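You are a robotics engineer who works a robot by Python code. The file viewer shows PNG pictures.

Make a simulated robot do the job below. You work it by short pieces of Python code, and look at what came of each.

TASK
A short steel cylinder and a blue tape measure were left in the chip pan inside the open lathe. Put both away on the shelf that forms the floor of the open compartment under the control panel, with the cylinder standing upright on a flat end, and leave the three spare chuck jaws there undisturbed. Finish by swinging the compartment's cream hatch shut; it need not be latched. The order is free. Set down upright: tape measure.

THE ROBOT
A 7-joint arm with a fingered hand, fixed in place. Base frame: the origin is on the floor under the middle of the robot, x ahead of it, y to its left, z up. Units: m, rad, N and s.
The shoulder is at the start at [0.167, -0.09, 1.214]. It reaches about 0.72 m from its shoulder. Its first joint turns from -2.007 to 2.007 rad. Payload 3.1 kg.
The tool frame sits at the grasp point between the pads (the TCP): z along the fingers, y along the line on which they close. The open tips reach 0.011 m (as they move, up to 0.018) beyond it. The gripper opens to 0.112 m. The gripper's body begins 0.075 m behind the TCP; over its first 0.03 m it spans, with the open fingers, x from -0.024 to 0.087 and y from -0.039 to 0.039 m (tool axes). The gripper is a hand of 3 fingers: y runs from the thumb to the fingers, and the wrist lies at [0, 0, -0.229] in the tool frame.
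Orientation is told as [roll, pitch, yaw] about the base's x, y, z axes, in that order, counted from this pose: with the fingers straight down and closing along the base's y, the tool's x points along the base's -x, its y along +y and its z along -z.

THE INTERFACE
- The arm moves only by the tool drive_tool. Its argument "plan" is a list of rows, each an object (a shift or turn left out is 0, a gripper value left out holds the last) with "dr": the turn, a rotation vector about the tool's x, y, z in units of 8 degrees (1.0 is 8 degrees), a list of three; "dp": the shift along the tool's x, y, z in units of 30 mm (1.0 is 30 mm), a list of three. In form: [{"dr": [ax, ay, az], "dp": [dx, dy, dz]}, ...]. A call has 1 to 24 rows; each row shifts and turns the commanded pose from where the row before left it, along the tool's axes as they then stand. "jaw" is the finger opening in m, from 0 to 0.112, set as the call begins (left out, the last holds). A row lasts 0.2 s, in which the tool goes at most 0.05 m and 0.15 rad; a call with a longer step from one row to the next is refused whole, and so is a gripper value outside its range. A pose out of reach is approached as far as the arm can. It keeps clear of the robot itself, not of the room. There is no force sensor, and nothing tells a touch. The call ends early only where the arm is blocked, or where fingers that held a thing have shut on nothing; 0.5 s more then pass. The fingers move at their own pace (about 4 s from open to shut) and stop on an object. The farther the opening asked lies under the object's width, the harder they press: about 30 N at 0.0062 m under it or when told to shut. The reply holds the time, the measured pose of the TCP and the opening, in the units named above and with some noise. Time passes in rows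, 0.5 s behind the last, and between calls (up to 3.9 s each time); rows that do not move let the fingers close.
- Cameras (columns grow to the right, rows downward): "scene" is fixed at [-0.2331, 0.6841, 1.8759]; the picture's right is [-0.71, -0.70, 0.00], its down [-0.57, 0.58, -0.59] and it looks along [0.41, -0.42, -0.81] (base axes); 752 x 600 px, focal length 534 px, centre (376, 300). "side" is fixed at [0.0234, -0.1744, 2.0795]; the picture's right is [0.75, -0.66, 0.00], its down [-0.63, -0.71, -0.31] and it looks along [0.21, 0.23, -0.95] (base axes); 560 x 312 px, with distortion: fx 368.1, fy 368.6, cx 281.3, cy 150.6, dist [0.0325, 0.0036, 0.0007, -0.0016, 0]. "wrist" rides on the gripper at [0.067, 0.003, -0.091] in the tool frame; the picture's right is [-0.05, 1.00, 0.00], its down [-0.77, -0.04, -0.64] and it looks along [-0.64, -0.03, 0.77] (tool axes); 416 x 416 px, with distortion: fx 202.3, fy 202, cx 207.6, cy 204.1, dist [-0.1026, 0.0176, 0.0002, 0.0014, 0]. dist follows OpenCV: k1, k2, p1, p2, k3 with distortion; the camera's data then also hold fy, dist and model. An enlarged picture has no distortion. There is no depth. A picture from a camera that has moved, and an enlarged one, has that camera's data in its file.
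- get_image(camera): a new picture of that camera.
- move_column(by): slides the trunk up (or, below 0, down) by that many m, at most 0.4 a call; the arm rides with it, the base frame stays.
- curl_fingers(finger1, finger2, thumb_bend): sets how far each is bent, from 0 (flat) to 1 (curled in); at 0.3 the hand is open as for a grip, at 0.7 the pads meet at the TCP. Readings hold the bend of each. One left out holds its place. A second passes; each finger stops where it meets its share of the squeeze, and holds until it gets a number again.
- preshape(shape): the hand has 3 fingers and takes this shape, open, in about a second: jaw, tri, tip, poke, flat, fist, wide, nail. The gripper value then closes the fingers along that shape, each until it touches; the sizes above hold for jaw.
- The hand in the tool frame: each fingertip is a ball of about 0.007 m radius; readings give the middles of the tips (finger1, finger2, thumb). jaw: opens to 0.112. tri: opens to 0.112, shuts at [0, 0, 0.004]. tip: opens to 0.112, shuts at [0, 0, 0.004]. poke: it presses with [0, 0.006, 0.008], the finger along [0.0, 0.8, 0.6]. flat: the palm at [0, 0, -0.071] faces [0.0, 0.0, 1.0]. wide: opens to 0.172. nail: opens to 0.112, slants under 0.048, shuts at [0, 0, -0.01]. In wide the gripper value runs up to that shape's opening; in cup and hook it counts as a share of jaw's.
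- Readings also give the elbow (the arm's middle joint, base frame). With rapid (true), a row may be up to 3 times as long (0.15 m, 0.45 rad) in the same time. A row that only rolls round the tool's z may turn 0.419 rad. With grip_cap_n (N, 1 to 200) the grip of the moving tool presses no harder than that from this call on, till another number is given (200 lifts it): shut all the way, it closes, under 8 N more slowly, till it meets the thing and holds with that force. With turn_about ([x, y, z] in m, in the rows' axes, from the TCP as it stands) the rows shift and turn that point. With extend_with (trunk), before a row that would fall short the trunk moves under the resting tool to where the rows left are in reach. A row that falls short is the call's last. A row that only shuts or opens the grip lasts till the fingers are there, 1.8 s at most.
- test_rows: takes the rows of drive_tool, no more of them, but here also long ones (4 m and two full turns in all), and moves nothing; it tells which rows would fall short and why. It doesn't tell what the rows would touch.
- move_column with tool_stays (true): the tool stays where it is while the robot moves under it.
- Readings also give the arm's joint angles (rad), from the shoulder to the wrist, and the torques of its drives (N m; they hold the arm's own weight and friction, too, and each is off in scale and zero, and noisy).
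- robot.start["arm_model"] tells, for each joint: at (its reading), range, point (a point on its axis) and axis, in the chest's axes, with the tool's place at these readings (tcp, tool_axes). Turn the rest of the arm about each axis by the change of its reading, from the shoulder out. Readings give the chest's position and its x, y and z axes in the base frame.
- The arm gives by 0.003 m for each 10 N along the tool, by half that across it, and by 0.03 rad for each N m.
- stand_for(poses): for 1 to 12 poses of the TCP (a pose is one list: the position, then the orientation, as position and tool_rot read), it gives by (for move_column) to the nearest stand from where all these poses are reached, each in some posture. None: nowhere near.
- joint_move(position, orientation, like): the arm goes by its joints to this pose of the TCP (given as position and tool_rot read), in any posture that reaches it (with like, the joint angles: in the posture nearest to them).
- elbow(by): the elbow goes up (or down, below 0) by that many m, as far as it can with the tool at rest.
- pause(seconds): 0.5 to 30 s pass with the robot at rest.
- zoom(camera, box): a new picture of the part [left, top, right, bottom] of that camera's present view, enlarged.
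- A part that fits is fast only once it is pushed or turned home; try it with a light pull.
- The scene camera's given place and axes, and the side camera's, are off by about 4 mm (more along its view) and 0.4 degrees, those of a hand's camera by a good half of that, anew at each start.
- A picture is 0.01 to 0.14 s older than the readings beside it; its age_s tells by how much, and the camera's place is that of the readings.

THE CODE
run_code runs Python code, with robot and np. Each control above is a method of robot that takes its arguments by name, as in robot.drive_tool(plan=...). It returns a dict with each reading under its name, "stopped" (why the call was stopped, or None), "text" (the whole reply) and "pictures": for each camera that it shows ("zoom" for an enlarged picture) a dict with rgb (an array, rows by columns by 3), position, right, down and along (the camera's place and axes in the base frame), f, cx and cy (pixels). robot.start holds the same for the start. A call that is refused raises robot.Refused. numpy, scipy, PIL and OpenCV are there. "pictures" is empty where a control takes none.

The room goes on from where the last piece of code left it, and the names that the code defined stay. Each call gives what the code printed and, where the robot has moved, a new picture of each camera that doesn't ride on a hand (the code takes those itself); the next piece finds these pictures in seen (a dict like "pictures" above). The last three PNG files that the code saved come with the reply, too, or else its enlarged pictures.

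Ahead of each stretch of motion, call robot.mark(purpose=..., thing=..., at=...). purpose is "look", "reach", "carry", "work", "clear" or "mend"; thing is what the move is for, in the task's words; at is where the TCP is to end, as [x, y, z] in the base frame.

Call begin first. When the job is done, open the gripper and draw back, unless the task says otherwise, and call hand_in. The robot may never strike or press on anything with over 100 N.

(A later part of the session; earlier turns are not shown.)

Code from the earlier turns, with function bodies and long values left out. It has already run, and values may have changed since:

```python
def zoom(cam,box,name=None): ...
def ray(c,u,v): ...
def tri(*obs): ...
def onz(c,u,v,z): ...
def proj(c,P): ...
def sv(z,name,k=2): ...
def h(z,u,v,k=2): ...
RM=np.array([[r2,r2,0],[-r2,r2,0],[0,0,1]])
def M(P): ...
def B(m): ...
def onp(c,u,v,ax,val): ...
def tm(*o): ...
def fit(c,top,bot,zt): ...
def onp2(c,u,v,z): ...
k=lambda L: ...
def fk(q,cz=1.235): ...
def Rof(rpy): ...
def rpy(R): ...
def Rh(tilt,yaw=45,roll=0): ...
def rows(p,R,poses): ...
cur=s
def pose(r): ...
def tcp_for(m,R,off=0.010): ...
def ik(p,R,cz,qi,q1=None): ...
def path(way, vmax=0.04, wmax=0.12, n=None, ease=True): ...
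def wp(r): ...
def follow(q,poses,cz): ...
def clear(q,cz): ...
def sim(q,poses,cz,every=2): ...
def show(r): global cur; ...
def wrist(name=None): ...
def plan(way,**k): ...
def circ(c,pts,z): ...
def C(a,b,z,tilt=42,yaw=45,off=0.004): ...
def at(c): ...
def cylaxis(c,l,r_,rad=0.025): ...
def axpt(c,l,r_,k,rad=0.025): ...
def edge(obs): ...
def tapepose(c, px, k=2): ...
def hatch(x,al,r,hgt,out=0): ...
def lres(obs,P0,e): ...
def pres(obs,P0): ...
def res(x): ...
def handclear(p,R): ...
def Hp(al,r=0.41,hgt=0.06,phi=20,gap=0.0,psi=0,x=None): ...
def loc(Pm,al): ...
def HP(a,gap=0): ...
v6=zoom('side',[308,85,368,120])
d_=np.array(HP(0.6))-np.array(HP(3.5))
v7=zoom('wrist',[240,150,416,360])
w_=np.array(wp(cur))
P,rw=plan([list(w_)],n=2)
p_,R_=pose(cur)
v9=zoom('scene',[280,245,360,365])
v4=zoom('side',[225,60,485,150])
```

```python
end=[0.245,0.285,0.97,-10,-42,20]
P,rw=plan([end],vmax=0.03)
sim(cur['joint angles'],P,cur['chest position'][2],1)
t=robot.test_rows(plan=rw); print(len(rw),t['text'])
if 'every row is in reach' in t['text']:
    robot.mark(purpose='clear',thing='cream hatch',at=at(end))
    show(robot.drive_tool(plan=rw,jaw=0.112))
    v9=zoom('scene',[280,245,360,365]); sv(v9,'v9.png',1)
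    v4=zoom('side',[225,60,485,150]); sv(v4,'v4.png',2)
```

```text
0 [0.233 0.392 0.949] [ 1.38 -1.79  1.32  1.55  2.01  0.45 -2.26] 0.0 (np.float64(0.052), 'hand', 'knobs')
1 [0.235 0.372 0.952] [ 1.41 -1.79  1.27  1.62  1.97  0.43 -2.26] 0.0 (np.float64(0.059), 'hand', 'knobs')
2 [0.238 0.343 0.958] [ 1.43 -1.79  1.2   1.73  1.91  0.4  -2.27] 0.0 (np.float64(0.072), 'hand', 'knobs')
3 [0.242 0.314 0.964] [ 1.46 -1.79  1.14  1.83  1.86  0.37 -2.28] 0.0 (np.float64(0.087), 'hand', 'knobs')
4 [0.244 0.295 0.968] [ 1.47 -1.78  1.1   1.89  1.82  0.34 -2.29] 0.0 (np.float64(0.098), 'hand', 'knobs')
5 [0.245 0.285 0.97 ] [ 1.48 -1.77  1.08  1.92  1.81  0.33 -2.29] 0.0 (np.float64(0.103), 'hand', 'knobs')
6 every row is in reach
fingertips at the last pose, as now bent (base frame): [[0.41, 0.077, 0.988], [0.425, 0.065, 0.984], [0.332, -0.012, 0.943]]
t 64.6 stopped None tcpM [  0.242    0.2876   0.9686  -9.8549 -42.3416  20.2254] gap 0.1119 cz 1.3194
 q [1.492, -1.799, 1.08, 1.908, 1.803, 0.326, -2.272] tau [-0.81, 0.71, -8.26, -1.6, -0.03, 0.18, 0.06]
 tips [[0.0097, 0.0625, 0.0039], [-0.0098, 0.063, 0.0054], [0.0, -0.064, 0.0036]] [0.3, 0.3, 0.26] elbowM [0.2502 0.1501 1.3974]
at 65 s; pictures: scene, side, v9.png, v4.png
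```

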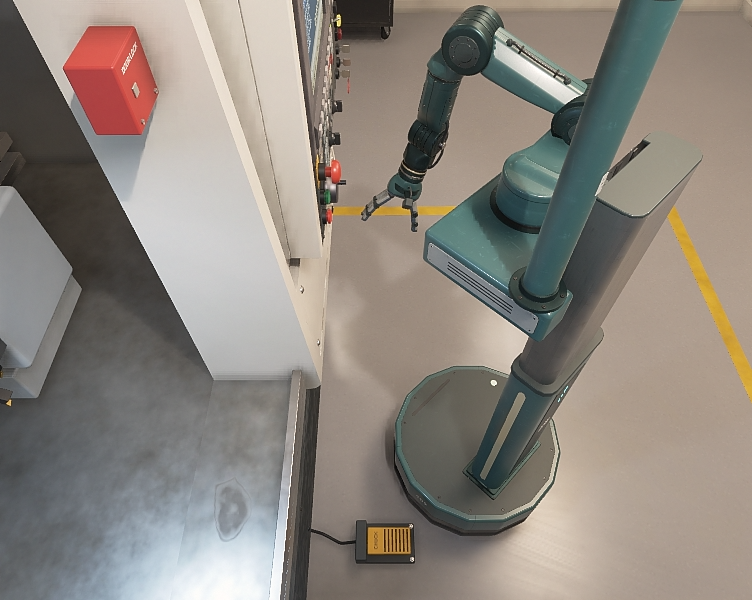

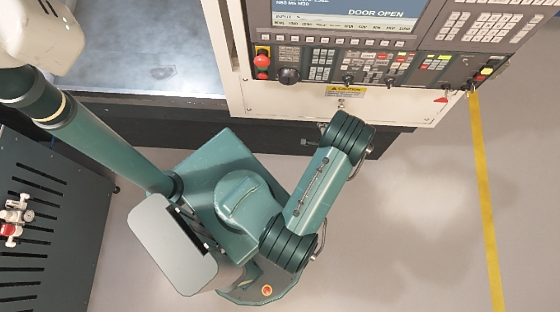

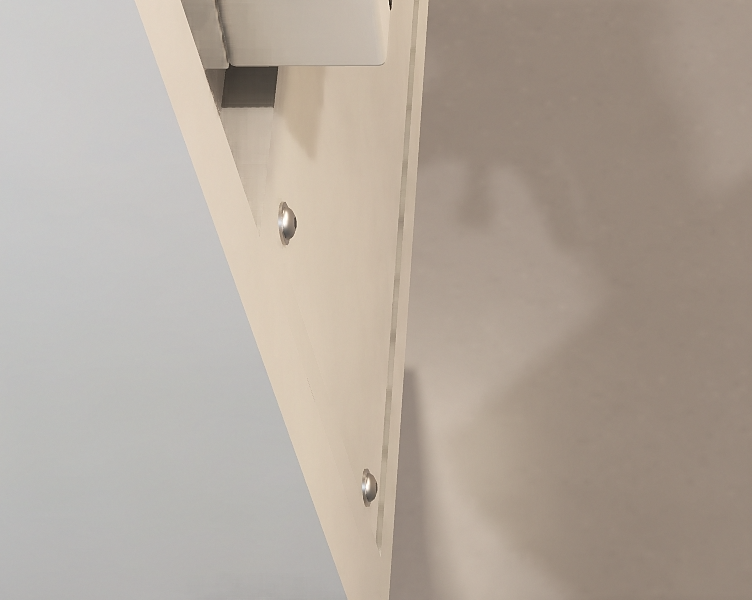

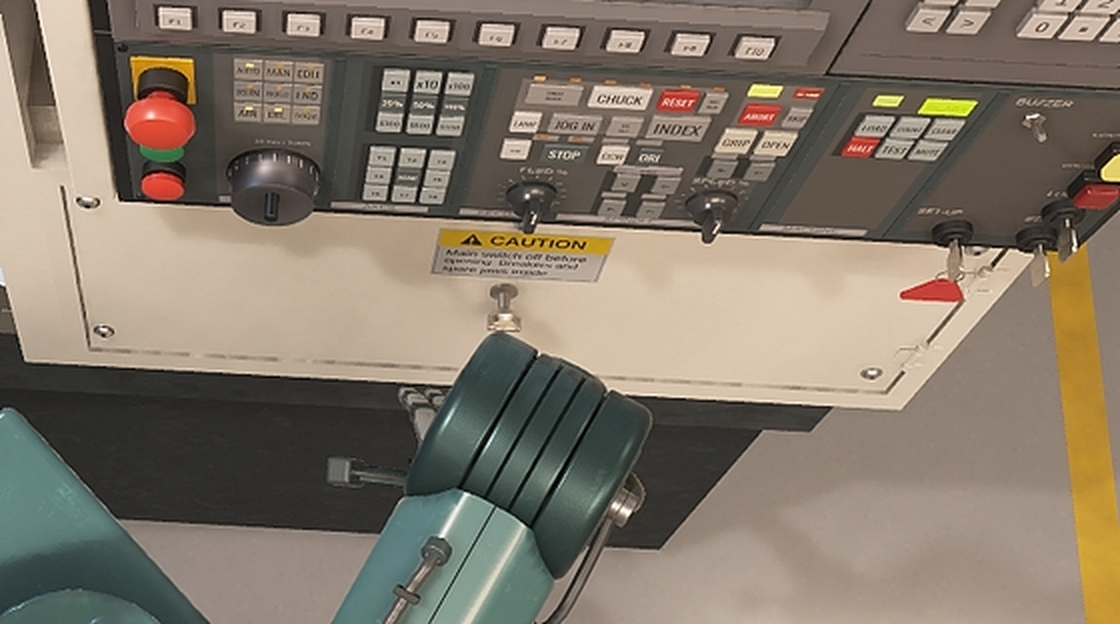

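Request:
hand_in()

```text
Handed in.
```

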